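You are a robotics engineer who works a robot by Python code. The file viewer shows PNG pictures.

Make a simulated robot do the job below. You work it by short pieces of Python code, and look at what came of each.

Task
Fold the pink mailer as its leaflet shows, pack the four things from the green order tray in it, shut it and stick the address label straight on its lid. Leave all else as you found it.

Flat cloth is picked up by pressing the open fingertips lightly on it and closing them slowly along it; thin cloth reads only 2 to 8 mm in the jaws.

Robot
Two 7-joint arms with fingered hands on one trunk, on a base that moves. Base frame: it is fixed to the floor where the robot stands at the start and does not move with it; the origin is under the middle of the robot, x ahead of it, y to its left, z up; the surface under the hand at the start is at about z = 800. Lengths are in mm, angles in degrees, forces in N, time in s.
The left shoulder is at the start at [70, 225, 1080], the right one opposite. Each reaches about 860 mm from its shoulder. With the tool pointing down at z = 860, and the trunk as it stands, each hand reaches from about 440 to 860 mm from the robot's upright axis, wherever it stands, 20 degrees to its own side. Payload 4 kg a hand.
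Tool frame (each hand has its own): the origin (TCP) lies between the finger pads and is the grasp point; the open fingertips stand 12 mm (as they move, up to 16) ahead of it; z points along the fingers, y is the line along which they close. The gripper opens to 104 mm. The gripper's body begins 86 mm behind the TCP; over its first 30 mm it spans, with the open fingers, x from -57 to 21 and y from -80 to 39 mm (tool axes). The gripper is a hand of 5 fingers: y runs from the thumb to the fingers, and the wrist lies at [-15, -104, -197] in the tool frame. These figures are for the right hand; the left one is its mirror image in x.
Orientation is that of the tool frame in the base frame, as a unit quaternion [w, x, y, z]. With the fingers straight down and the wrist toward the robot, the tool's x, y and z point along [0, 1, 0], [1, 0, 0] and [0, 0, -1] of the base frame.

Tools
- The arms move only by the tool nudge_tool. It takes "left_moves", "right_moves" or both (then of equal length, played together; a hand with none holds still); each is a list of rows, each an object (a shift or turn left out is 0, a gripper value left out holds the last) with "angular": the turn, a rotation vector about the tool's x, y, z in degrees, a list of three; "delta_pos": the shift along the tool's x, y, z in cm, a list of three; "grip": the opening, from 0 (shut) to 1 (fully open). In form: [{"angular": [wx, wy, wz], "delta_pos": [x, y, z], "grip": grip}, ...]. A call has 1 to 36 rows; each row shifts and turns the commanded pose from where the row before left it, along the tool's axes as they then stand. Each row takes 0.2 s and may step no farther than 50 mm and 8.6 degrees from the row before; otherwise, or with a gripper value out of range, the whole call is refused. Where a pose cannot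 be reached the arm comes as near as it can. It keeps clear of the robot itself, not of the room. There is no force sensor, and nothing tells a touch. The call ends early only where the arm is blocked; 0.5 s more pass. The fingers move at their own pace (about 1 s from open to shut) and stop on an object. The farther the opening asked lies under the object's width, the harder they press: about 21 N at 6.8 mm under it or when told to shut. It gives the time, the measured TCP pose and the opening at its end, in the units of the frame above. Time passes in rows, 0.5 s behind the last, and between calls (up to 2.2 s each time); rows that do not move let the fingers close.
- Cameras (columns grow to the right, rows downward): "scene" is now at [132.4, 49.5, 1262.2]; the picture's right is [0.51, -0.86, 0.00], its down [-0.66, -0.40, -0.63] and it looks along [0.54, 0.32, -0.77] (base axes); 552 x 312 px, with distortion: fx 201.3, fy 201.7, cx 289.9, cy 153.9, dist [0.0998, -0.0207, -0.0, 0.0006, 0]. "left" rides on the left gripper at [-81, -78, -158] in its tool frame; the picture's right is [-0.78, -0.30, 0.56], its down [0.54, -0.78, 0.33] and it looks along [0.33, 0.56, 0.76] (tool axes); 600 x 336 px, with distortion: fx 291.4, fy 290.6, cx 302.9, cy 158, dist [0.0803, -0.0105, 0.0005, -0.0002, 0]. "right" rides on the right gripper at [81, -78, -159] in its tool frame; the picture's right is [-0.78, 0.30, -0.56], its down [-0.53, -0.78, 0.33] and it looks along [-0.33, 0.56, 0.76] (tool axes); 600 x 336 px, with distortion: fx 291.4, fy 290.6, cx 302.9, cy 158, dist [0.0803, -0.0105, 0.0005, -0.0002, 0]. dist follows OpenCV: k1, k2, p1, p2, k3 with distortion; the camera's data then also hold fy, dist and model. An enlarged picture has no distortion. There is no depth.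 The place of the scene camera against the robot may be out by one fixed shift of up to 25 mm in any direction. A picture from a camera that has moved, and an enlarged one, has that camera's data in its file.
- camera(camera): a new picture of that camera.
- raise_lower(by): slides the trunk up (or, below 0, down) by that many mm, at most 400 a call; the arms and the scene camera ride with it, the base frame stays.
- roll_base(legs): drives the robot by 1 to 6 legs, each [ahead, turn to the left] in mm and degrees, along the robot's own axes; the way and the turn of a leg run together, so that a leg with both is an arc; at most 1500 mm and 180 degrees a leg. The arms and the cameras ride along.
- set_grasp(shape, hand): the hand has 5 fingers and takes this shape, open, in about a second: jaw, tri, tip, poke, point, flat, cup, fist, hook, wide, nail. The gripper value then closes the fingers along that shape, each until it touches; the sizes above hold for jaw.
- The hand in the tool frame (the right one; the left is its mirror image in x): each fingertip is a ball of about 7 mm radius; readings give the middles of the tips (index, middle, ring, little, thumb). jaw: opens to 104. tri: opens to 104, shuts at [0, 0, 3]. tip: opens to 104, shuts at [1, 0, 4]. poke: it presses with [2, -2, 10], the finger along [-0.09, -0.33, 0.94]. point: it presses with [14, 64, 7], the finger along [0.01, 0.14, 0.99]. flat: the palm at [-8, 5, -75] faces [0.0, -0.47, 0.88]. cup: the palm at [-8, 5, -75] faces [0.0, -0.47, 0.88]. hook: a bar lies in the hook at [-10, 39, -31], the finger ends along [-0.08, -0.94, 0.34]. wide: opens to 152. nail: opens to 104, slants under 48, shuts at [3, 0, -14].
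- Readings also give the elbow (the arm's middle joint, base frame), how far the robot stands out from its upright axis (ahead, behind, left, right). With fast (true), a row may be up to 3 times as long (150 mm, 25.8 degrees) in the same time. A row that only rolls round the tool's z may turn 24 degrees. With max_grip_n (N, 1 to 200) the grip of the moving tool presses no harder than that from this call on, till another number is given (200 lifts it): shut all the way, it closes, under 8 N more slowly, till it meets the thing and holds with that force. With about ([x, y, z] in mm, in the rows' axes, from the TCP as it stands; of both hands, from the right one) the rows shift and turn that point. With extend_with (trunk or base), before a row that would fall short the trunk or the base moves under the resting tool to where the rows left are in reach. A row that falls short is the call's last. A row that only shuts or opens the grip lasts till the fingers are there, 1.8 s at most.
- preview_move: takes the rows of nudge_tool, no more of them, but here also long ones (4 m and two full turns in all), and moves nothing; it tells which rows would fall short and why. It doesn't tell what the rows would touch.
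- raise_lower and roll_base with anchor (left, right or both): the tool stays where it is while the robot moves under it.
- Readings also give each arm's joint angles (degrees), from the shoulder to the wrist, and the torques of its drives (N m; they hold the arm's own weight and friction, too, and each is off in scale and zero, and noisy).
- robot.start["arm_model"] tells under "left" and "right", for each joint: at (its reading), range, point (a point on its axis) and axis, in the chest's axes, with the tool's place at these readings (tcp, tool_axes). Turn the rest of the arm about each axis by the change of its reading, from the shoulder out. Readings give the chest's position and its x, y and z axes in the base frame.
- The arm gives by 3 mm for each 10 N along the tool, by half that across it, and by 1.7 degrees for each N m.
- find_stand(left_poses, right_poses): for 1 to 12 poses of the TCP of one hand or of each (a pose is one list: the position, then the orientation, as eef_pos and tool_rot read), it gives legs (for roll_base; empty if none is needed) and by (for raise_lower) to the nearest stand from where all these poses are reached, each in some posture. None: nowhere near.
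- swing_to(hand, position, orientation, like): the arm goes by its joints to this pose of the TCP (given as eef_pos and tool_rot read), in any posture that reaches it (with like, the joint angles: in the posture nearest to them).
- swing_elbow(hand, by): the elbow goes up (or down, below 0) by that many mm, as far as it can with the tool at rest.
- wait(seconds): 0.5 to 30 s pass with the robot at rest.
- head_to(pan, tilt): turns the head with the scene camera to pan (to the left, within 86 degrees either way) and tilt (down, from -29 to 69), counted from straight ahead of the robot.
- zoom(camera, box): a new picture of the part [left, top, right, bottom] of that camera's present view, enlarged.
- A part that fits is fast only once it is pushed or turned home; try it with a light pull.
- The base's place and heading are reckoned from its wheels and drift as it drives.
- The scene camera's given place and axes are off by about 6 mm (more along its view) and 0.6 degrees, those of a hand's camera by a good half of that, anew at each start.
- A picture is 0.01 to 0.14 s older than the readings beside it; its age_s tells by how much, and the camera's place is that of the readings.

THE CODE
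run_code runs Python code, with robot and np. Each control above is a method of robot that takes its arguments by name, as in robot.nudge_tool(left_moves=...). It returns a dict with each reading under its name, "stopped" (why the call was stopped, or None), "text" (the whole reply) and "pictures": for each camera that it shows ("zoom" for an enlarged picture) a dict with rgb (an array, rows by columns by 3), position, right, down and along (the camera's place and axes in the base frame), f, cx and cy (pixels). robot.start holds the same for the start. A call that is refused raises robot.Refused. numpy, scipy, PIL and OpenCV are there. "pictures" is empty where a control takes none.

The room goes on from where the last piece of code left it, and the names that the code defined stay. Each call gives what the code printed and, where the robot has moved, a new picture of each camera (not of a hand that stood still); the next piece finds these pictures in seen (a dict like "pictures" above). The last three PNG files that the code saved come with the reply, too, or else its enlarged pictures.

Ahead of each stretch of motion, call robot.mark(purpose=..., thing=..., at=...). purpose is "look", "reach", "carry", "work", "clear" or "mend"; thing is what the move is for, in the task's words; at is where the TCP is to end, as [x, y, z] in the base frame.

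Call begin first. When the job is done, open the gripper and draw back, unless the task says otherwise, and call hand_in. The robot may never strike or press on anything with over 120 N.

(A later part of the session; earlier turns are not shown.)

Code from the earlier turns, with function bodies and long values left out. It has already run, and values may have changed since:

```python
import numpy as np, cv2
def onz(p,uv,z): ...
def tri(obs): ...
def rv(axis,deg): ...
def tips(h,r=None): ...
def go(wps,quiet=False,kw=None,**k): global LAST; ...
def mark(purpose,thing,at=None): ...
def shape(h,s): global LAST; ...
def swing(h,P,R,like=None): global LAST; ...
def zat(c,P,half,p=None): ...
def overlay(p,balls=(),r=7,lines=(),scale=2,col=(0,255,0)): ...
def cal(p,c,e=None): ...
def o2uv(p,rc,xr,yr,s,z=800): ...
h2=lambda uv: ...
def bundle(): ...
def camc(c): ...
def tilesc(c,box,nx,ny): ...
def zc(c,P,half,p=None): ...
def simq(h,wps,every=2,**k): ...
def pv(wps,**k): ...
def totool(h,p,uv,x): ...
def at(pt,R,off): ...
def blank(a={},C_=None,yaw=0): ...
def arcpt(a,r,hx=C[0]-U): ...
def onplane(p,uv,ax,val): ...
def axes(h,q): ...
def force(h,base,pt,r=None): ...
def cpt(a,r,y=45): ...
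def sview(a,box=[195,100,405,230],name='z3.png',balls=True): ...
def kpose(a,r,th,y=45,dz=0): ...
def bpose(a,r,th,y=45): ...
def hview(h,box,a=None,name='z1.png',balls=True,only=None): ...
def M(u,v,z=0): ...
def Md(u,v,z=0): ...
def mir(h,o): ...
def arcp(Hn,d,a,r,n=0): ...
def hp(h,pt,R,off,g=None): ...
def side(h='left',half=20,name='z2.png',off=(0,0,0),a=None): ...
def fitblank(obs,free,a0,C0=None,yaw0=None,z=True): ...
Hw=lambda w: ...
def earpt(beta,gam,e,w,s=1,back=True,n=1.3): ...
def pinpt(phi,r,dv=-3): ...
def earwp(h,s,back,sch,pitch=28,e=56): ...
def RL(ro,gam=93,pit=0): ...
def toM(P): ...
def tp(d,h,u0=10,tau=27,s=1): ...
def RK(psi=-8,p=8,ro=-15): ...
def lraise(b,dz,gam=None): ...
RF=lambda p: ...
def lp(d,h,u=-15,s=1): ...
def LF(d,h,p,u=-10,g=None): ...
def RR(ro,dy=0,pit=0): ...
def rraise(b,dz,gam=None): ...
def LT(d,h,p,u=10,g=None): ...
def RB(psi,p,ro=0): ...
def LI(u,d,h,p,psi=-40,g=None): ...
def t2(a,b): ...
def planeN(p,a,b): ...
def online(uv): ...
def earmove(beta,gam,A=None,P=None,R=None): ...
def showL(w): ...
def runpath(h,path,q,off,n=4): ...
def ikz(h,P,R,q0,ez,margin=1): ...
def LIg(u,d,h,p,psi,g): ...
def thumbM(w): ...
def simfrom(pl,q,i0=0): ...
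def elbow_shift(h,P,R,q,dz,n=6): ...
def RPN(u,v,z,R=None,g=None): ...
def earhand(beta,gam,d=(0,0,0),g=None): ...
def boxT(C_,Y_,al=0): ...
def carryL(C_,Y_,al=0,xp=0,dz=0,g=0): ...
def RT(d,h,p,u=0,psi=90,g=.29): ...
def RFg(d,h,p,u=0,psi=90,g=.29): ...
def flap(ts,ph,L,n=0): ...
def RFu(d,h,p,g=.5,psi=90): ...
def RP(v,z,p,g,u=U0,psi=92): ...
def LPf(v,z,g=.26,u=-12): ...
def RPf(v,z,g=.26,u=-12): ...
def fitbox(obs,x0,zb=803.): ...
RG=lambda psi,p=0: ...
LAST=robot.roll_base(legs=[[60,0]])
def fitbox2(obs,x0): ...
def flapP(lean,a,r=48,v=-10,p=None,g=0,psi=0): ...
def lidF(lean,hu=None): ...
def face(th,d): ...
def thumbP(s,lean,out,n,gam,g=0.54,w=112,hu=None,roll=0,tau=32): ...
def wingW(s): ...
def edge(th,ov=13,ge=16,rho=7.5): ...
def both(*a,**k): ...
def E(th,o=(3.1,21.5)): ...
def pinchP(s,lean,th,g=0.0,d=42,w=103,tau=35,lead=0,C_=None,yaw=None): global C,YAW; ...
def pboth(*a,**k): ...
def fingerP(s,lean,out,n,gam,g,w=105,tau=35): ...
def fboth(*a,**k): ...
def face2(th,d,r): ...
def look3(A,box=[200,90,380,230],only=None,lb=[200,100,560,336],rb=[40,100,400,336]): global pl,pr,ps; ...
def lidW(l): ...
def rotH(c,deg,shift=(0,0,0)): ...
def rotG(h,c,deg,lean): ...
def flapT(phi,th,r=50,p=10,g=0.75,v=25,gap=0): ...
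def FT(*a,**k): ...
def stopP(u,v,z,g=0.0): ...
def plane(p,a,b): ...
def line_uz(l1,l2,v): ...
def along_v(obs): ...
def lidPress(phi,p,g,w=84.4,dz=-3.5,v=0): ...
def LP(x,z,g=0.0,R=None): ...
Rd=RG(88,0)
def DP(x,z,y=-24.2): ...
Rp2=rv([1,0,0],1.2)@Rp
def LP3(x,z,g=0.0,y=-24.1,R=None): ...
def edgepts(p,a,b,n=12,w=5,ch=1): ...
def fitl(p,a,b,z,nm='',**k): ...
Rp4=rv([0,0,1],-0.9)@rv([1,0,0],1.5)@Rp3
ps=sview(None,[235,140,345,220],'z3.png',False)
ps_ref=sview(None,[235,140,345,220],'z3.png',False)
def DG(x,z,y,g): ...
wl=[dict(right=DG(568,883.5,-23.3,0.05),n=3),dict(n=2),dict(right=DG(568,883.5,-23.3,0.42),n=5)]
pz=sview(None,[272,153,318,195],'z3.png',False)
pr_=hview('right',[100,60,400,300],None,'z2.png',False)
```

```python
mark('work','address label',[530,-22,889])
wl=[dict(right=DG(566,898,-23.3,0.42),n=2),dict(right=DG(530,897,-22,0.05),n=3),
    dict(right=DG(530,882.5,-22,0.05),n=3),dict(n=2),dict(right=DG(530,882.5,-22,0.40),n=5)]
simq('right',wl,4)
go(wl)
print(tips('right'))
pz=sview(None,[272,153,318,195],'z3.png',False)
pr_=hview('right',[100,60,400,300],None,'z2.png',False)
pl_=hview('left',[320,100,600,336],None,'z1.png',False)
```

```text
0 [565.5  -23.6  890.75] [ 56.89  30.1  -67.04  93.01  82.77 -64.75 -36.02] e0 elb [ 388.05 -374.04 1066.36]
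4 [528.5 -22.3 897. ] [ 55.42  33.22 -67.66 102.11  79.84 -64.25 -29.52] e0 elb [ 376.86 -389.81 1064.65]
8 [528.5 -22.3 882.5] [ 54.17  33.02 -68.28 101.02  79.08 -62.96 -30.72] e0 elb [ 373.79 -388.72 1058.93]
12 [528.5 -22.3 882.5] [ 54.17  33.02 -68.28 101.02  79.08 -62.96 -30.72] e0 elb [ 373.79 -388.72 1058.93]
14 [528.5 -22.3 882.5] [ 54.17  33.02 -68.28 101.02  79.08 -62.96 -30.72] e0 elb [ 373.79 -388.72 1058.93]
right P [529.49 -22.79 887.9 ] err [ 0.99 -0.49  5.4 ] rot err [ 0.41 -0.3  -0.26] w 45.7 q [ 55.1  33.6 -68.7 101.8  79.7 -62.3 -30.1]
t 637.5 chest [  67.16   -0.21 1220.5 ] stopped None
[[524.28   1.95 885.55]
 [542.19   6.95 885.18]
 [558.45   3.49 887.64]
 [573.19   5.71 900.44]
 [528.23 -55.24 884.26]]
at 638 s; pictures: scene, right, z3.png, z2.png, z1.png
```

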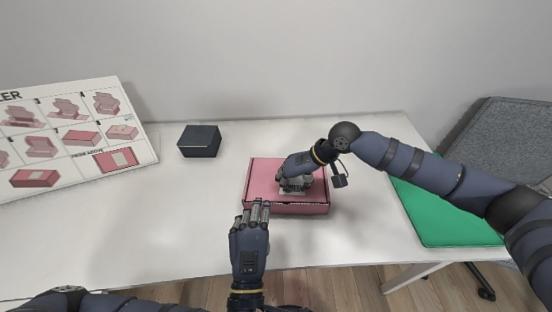

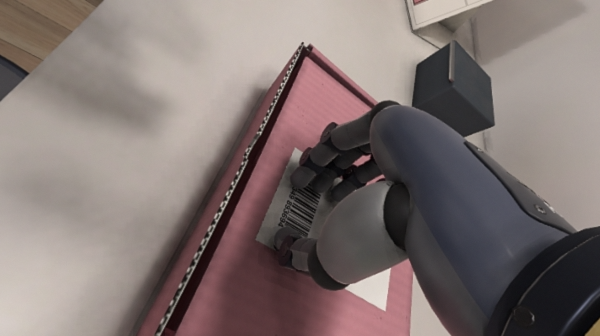

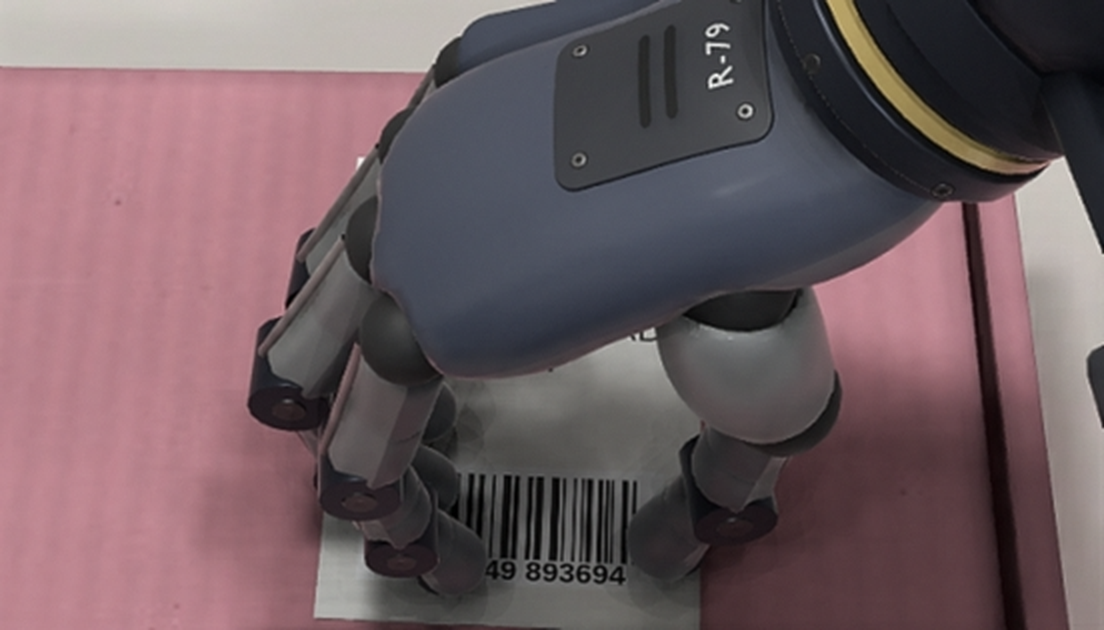

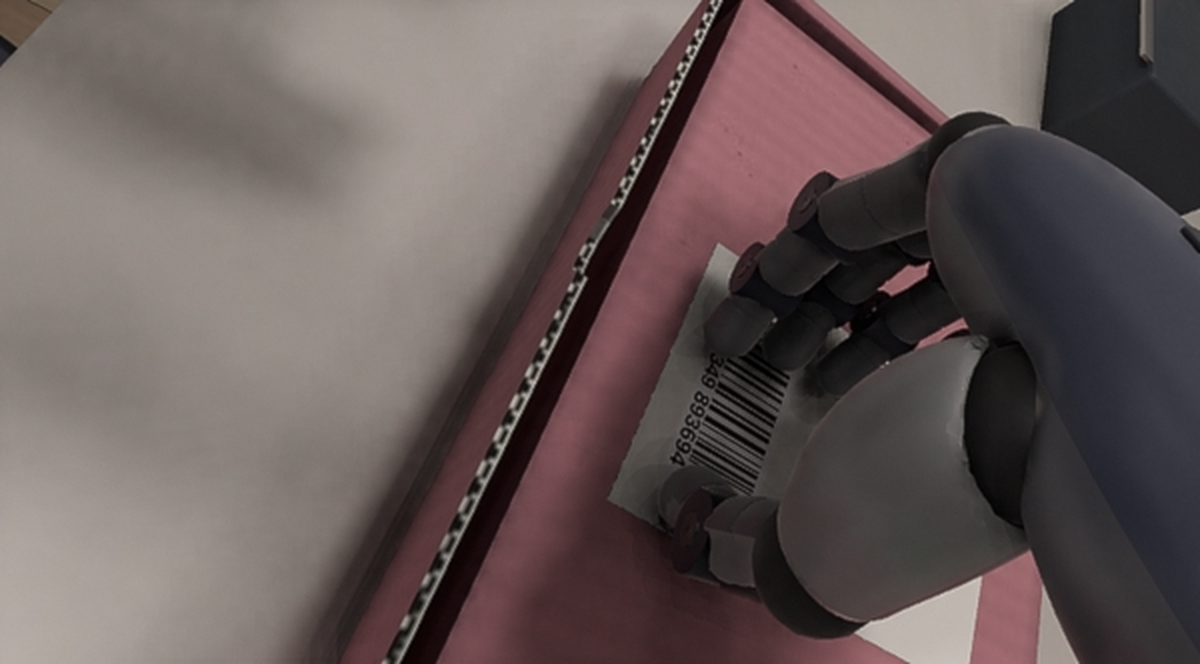

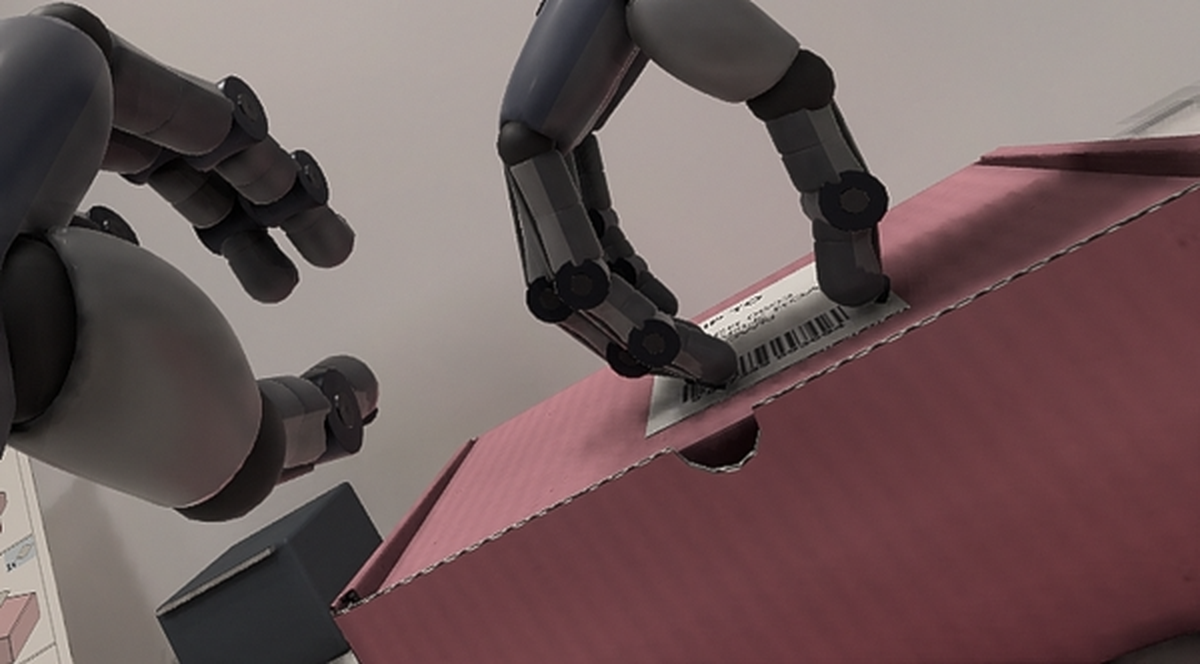

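```python
print('nearL',onz(pz,h2((314,618)),877.6),'farL',onz(pz,h2((358,158)),881.3),'nearR',onz(pr_,h2((607,499)),877.6), onz(pr_,h2((718,242)),877.6))
mark('work','address label',[607,-17,891])
wl=[dict(right=DG(532,899,-21,0.40),n=2),dict(right=DG(607,900,-17.5,0.05),n=4,ease=True),
    dict(right=DG(607,884.5,-17.5,0.05),n=3),dict(n=2),dict(right=DG(607,884.5,-17.5,0.38),n=5)]
go(wl)
print(tips('right'))
pz=sview(None,[235,140,345,220],'z3.png',False)
pr_=hview('right',[40,30,400,300],None,'z2.png',False)
pl_=hview('left',[320,100,600,336],None,'z1.png',False)
```

```text
nearL [517.31  25.52 877.6 ] farL [630.94  19.45 881.3 ] nearR [513.23 -47.36 877.6 ] [517.36  29.13 877.6 ]
right P [607.86 -18.47 891.3 ] err [ 2.36 -0.67  6.8 ] rot err [ 0.51 -0.43 -0.03] w 40.3 q [ 59.3  25.5 -66.3  82.6  85.4 -65.5 -42.2]
t 641.9 chest [  67.19   -0.11 1220.4 ] stopped None
[[602.69   4.36 887.86]
 [619.36   8.96 888.73]
 [636.63   8.13 890.25]
 [651.38   9.09 903.77]
 [607.27 -44.05 888.77]]
at 642 s; pictures: scene, right, z3.png, z2.png, z1.png
```

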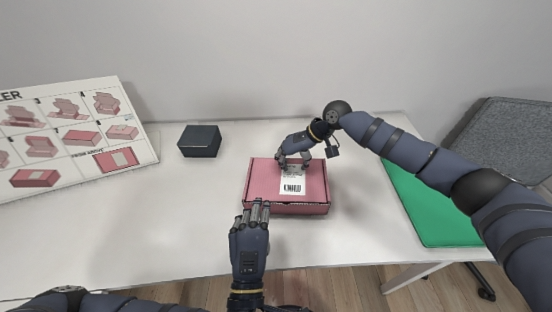

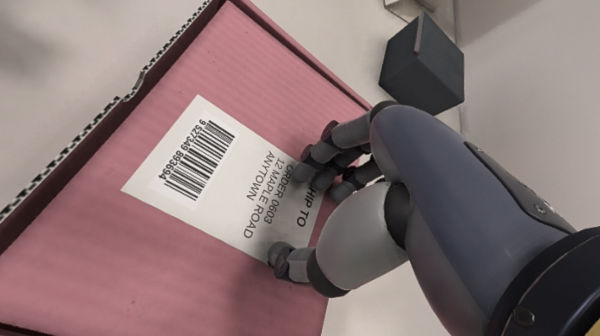

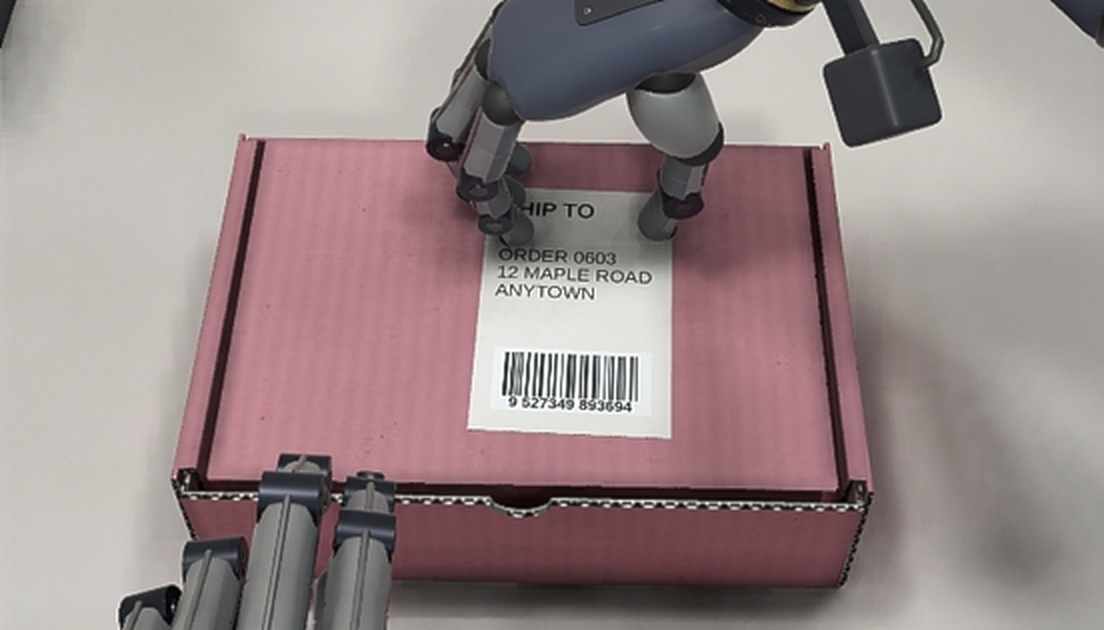

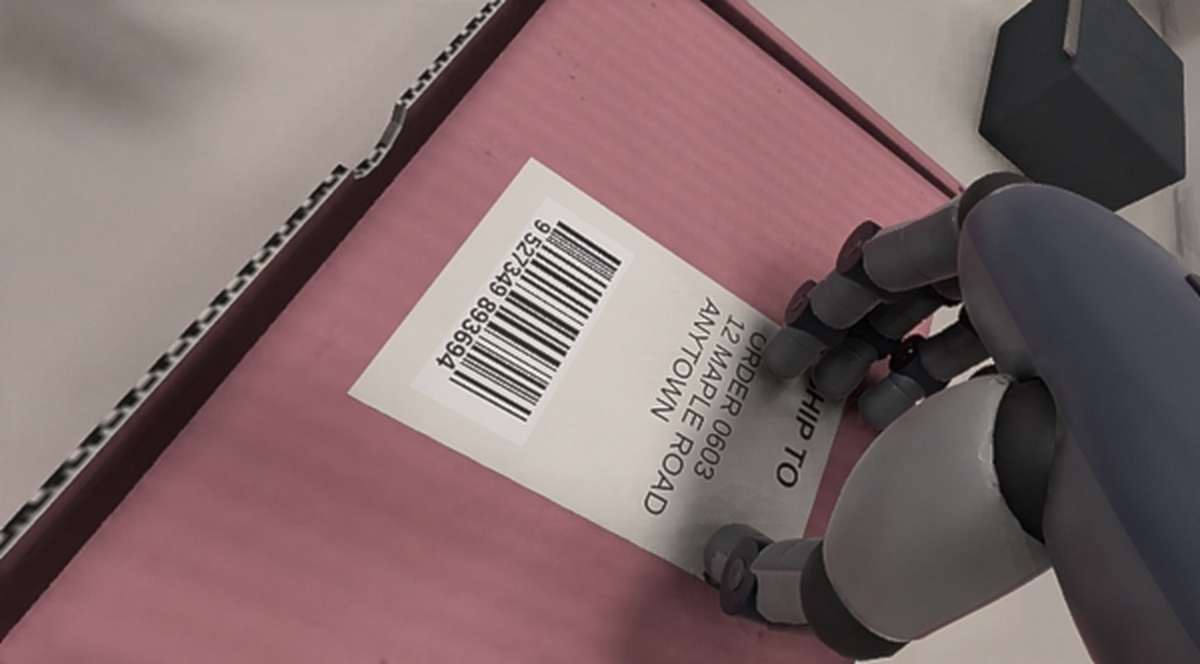

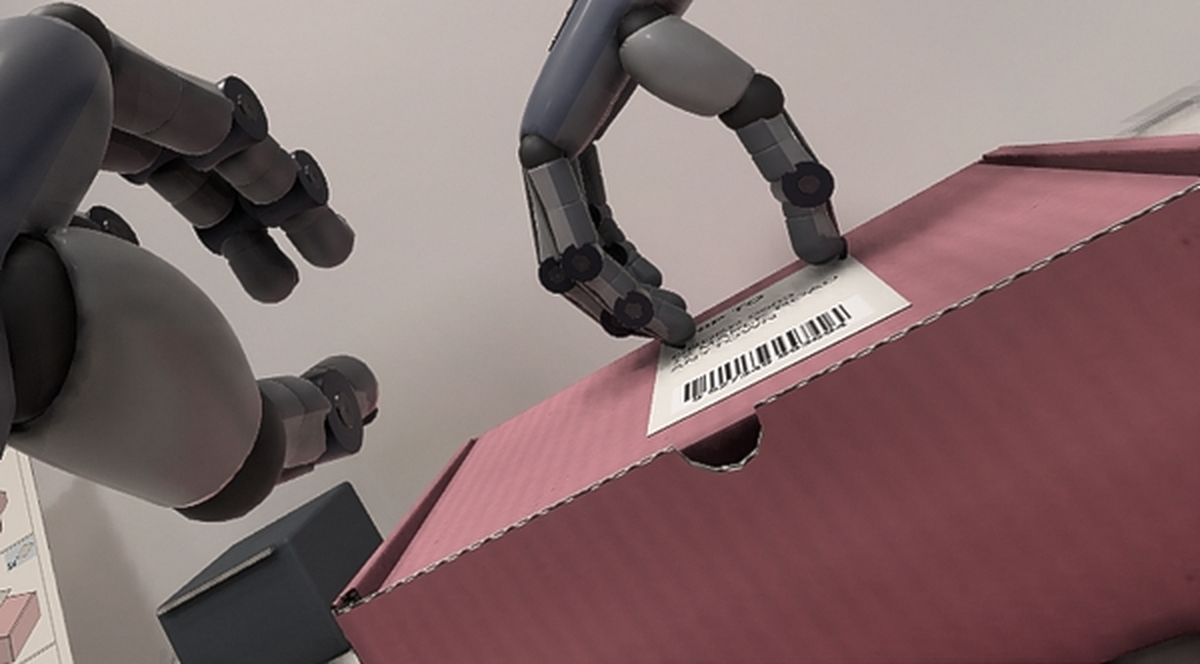

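```python
def relpose(p,Ls):
    X={k:fitl(p,*v[:3],k,w=v[3]) for k,v in Ls.items()}
    def ang_(A):
        u=np.linalg.svd(A[:,:2]-A[:,:2].mean(0))[2][0]; return (np.degrees(np.arctan2(u[1],u[0]))+45)%90-45
    ly=np.mean([ang_(X['lidL']),ang_(X['lidR']),ang_(np.r_[X['backL'],X['backR']])]); Rz=rv([0,0,1],-ly)
    Y={k:v@Rz.T for k,v in X.items()}
    cy=(Y['lidL'][:,1].mean()+Y['lidR'][:,1].mean())/2; bx=np.r_[Y['backL'],Y['backR']][:,0].mean()
    print('lid yaw %.2f'%ly,'label yaw rel',[round(ang_(Y[k]),2) for k in ('labL','labR')],'labL y %.2f at x %.1f'%(Y['labL'][:,1].mean()-cy,Y['labL'][:,0].mean()-bx),'far edge x %.2f'%(Y['far'][:,0].mean()-bx),'front x %.2f'%(Y['front'][:,0].mean()-bx))
relpose(pz,dict(lidL=((263,155),(209,445),(882,877.3),2),lidR=((805,165),(835,470),(882,877.3),2),backL=((275,139),(410,140),882,4),backR=((735,146),(795,147),882,4),
  labL=((483,255),(471,400),(880.3,878.3),4),labR=((673,255),(671,400),(880.3,878.3),4),far=((550,191),(640,192),881.3,4),front=((600,487),(820,490),877.3,3)))
relpose(ps_ref,dict(lidL=((277,160),(236,450),(882,877.3),2),lidR=((821,160),(861,470),(882,877.3),2),backL=((290,142),(430,143),882,4),backR=((740,145),(810,145),882,4),
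  labL=((501,255),(493,375),(880.3,878.6),4),labR=((691,255),(693,335),(880.3,879.2),4),far=((560,191),(630,192),881.3,4),front=((720,487),(850,487),877.3,3)))
```

```text
lidL angle -1.38 from [647.63 116.75 882.  ] to [510.53 120.19 877.3 ] res 0.05
lidR angle -1.16 from [ 641.73 -113.25  882.  ] to [ 500.08 -110.46  877.3 ] res 0.10
backL angle -1.50 from [657.47 112.74 882.  ] to [656.28  54.56 882.  ] res 0.20
backR angle -2.23 from [653.63 -85.07 882.  ] to [ 652.66 -110.72  882.  ] res 0.11
labL angle -3.03 from [595.9   21.43 880.3 ] to [529.34  24.99 878.3 ] res 0.08
labR angle -3.12 from [595.83 -54.9  880.3 ] to [529.19 -51.25 878.3 ] res 0.06
far angle -2.68 from [629.47  -5.64 881.3 ] to [627.76 -43.31 881.3 ] res 0.11
front angle -1.24 from [493.85 -23.73 877.3 ] to [ 492.09 -103.8   877.3 ] res 0.12
lid yaw -1.26 label yaw rel [np.float64(-1.77), np.float64(-1.86)] labL y 19.62 at x -93.7 far edge x -25.99 front x -160.81
lidL angle -0.66 from [644.88 110.29 882.  ] to [509.2  111.94 877.3 ] res 0.05
lidR angle -0.41 from [ 644.62 -119.93  882.  ] to [ 500.47 -118.96  877.3 ] res 0.09
backL angle -0.53 from [655.24 106.03 882.  ] to [654.67  45.98 882.  ] res 0.07
backR angle -1.20 from [653.88 -86.86 882.  ] to [ 653.37 -116.8   882.  ] res 0.13
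labL angle -2.22 from [596.12  14.22 880.3 ] to [540.5   16.31 878.6 ] res 0.10
labR angle -2.06 from [596.05 -61.96 880.3 ] to [558.23 -60.45 879.2 ] res 0.15
far angle -2.01 from [629.24  -9.62 881.3 ] to [627.96 -38.87 881.3 ] res 0.12
front angle -0.28 from [492.66 -67.12 877.3 ] to [ 492.42 -114.37  877.3 ] res 0.07
lid yaw -0.50 label yaw rel [np.float64(-1.72), np.float64(-1.56)] labL y 19.41 at x -86.8 far edge x -25.80 front x -161.08
at 642 s; pictures: none, as the robot has not moved
```

```python
wl=[dict(right=DG(604,899,-17,0.38),n=2),dict(right=DG(532,896,-13.5,0.15),n=4,ease=True),
    dict(right=DG(532,879.5,-13.5,0.15),n=4),dict(n=4)]
mark('work','address label',[532,-13.5,888])
go(wl); print(tips('right'))
wl=[dict(right=DG(532,915,-16,0.15),n=3),
    dict(right=((520,-200,1010),Rd,1.0),left=((415,150,995),Rp2,1.0),n=8,ease=True)]
simq('right',wl,3); simq('left',wl,3)
```

```text
right P [533.14 -13.24 890.  ] err [ 2.64  0.56 10.5 ] rot err [ 0.62 -0.45 -0.15] w 15.1 q [ 55.7  32.  -69.1 100.7  79.4 -62.3 -29.6]
t 645.2 chest [  67.22   -1.06 1218.5 ] stopped None
[[527.56  -0.07 885.2 ]
 [544.89   0.66 887.54]
 [561.67   0.11 888.87]
 [575.67   2.83 903.21]
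 [532.12 -24.88 887.37]]
0 [530.5  -14.63 891.33] [ 56.29  31.88 -69.19 100.92  79.55 -63.24 -28.94] e0 elb [ 382.33 -384.72 1063.32]
3 [529.66 -30.97 922.59] [ 58.54  34.69 -67.12 104.01  82.64 -66.03 -28.1 ] e0 elb [ 381.55 -398.98 1077.99]
6 [ 525.25 -108.15  962.5 ] [ 59.54  46.58 -61.61 109.06  92.2  -70.   -34.07] e0 elb [ 348.42 -453.91 1105.13]
9 [ 520.84 -185.33 1002.41] [ 60.48  57.51 -55.94 109.83 102.59 -75.02 -42.13] e0 elb [ 308.97 -495.79 1133.92]
10 [ 520. -200. 1010.] [ 60.69  59.42 -54.93 109.49 104.52 -76.16 -43.81] e0 elb [ 301.35 -502.11 1139.34]
0 [430.  60. 950.] [ 23.03  32.18 -99.76 124.45 -87.42 -97.8   86.18] e0 elb [247.4  382.8  950.67]
3 [428.8   67.19 953.59] [ 23.13  33.6  -99.93 125.81 -87.61 -97.8   86.23] e0 elb [246.21 389.97 954.57]
6 [422.5 105.  972.5] [  23.66   41.47 -100.95  132.59  -88.69  -97.66   87.28] e0 elb [238.09 427.56 978.79]
9 [416.2  142.81 991.41] [  24.22   50.15 -102.12  138.62  -89.85  -97.2    89.84] e0 elb [ 226.22  464.54 1010.45]
10 [415. 150. 995.] [  24.33   51.92 -102.36  139.68  -90.08  -97.07   90.54] e0 elb [ 223.45  471.41 1017.46]
at 645 s; pictures: scene, right
```

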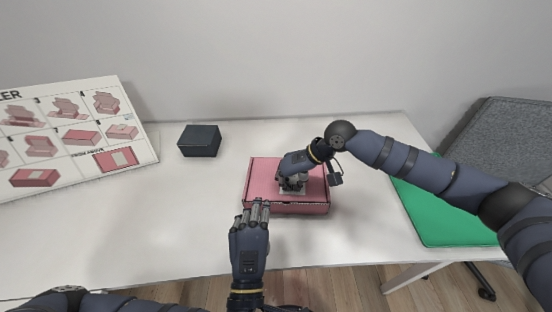

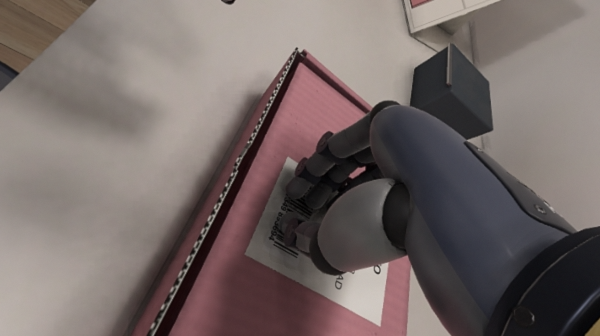

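```python
wl=[dict(right=DG(532,912,-15,0.15),n=2),
    dict(right=((520,-200,1010),Rd,1.0),left=((440,190,1000),Rp2,1.0),n=8,ease=True)]
simq('left',wl,9)
mark('clear','pink mailer',[520,-200,1010])
go(wl)
ps=sview(None,[232,140,342,220],'z3.png',False)
pr_=hview('right',[0,0,600,336],None,'z2.png',False)
pa=sview(None,[0,0,552,312],'z1.png',False)
```

```text
0 [430.  60. 950.] [ 23.03  32.18 -99.76 124.45 -87.42 -97.8   86.18] e0 elb [247.4  382.8  950.67]
9 [ 440.  190. 1000.] [  27.83   61.51 -100.15  140.46  -85.31  -93.42   99.43] e0 elb [ 215.6   504.35 1062.55]
left P [ 441.27  188.02 1000.5 ] err [ 1.27 -1.98  0.5 ] rot err [-0.13  0.17 -0.15] w 94.8 q [ 26.9  61.  -98.9 140.5 -85.1 -92.8  98.9]
right P [ 520.54 -200.52 1010.3 ] err [ 0.54 -0.52  0.3 ] rot err [ 0.53 -0.32 -0.02] w 98.2 q [ 59.7  60.2 -54.1 109.9 104.8 -75.7 -44.4]
t 647.7 chest [  68.56   -0.42 1220.6 ] stopped None
at 650 s; pictures: scene, right, left, z3.png, z2.png, z1.png
```

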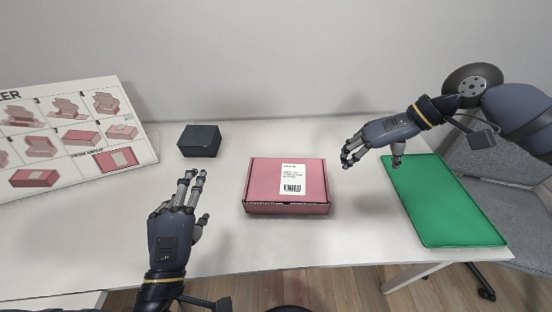

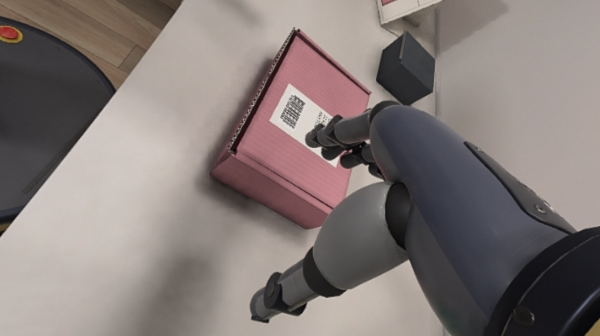

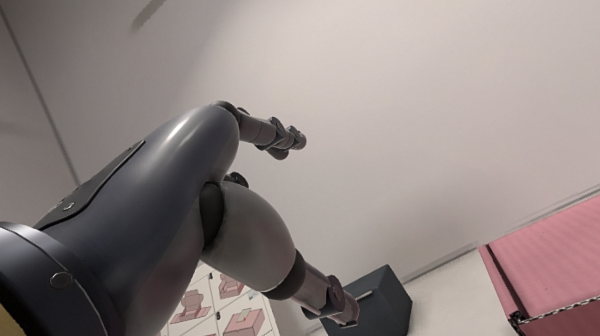

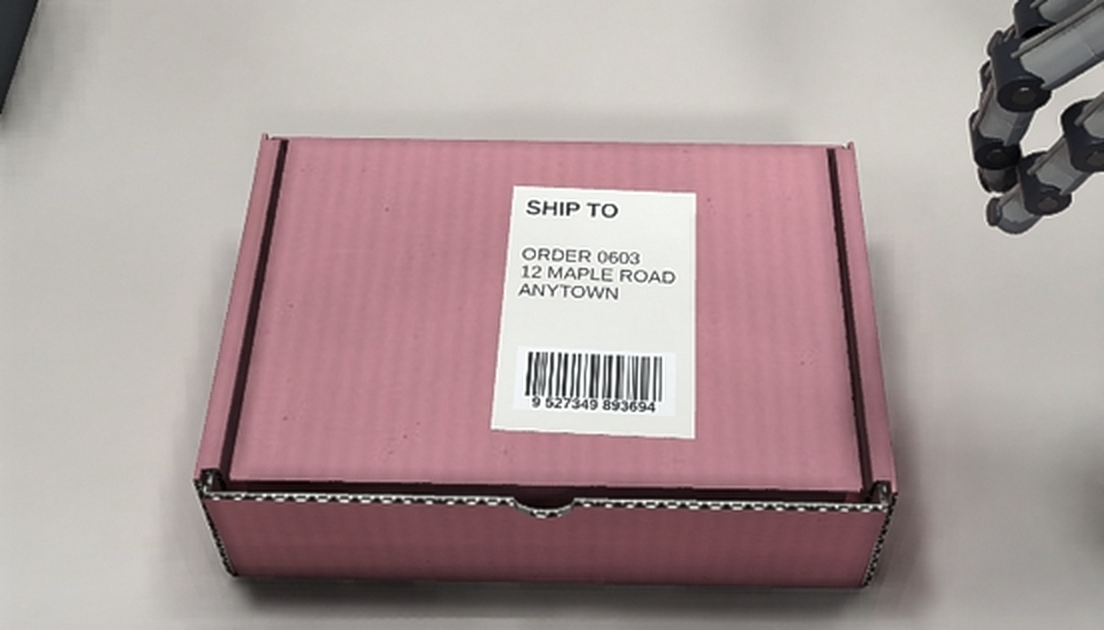

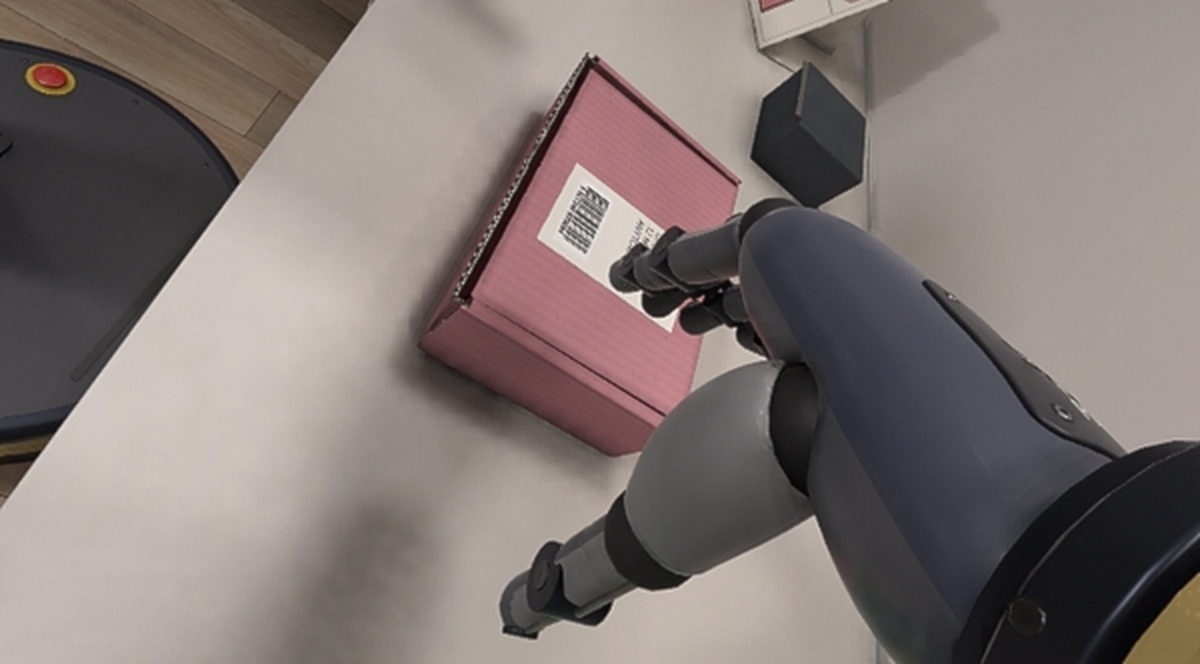

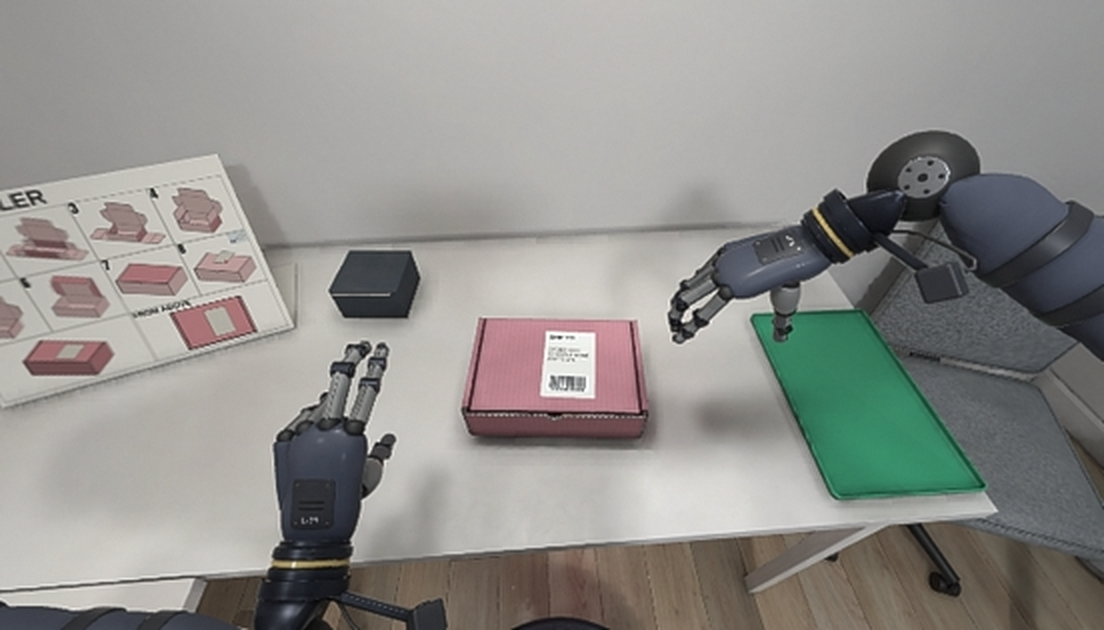

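```python
pq=sview(None,[0,110,150,205],'z1.png',False)
ps2=sview(None,[232,140,342,220],'z3.png',False)
relpose(ps2,dict(lidL=((286,155),(232,450),(882,877.3),2),lidR=((829,165),(859,470),(882,877.3),2),backL=((300,138),(430,140),882,4),backR=((740,145),(815,146),882,4),
  labL=((510,215),(493,415),(881,878),4),labR=((696,215),(695,420),(881,878),4),far=((530,186),(680,191),881.3,4),front=((600,486),(840,490),877.3,3)))
pr_=hview('right',[190,10,400,240],None,'z2.png',False)
```

```text
lidL angle -1.39 from [647.39 116.97 882.  ] to [508.69 120.42 877.3 ] res 0.06
lidR angle -1.18 from [ 641.56 -113.11  882.  ] to [ 500.33 -110.35  877.3 ] res 0.09
backL angle -1.08 from [657.93 111.98 882.  ] to [656.43  56.03 882.  ] res 0.18
backR angle -0.55 from [653.66 -76.87 882.  ] to [ 653.22 -108.95  882.  ] res 0.07
labL angle -2.96 from [615.76  20.6  881.  ] to [523.15  25.41 878.  ] res 0.08
labR angle -3.11 from [615.7  -55.85 881.  ] to [520.88 -50.65 878.  ] res 0.05
far angle -3.05 from [631.09  12.69 881.3 ] to [627.55 -50.   881.3 ] res 0.16
front angle -1.22 from [494.13 -15.04 877.3 ] to [ 492.15 -102.21  877.3 ] res 0.13
lid yaw -1.25 label yaw rel [np.float64(-1.71), np.float64(-1.86)] labL y 19.45 at x -87.8 far edge x -25.95 front x -160.96
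at 653 s; pictures: z1.png, z3.png, z2.png
```

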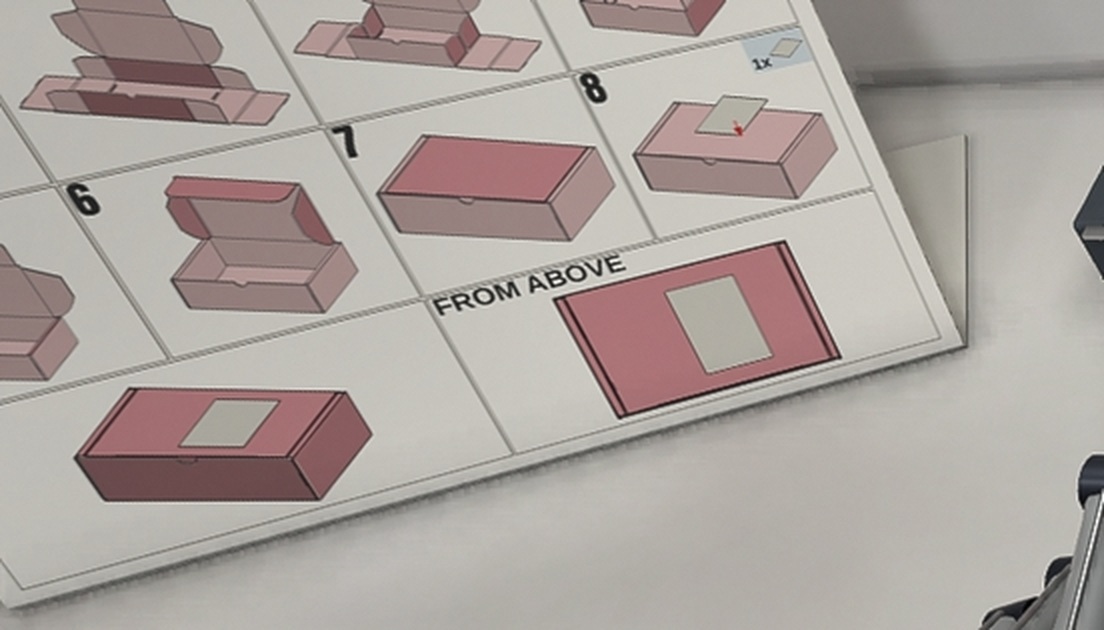

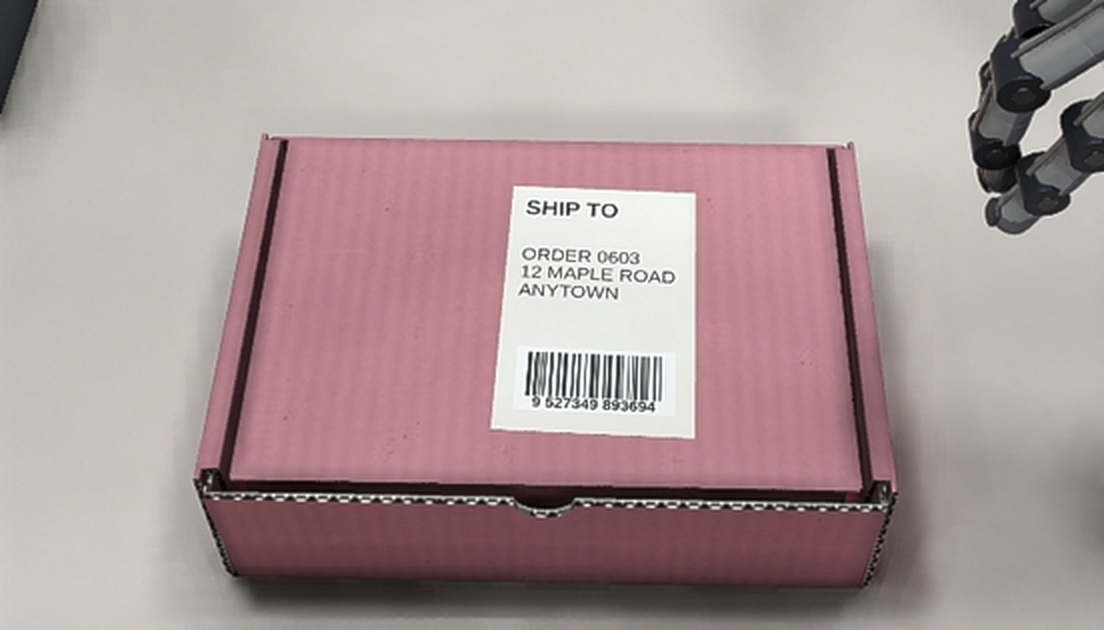

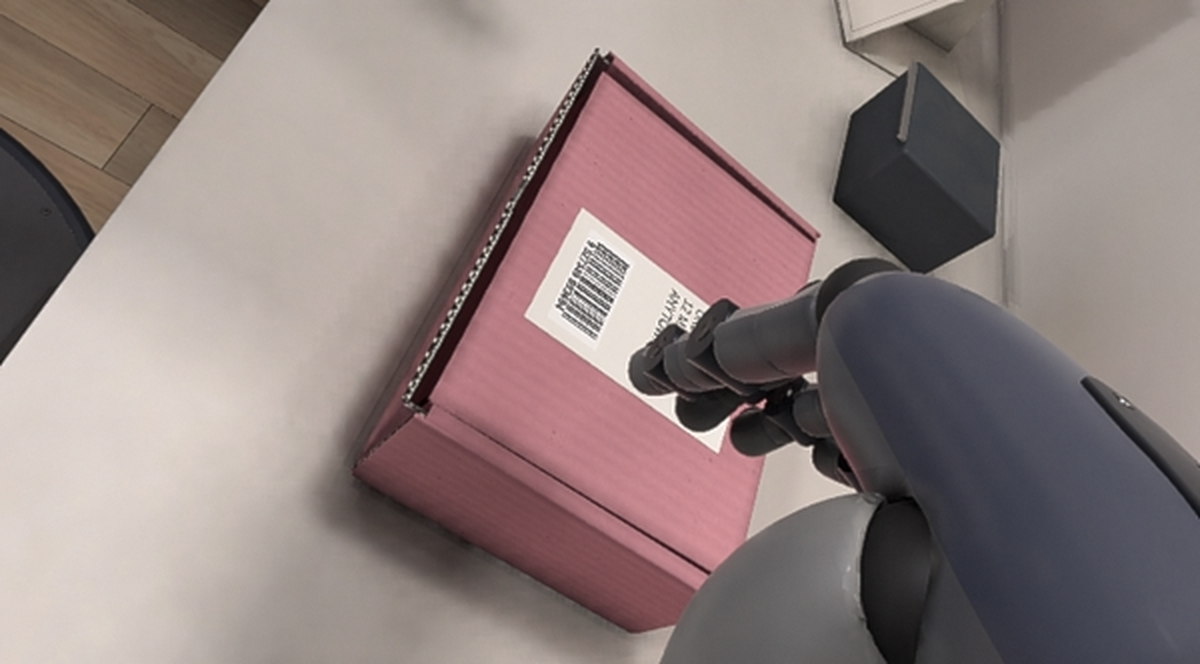

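Request:
hand_in()

```text
Handed in.
```

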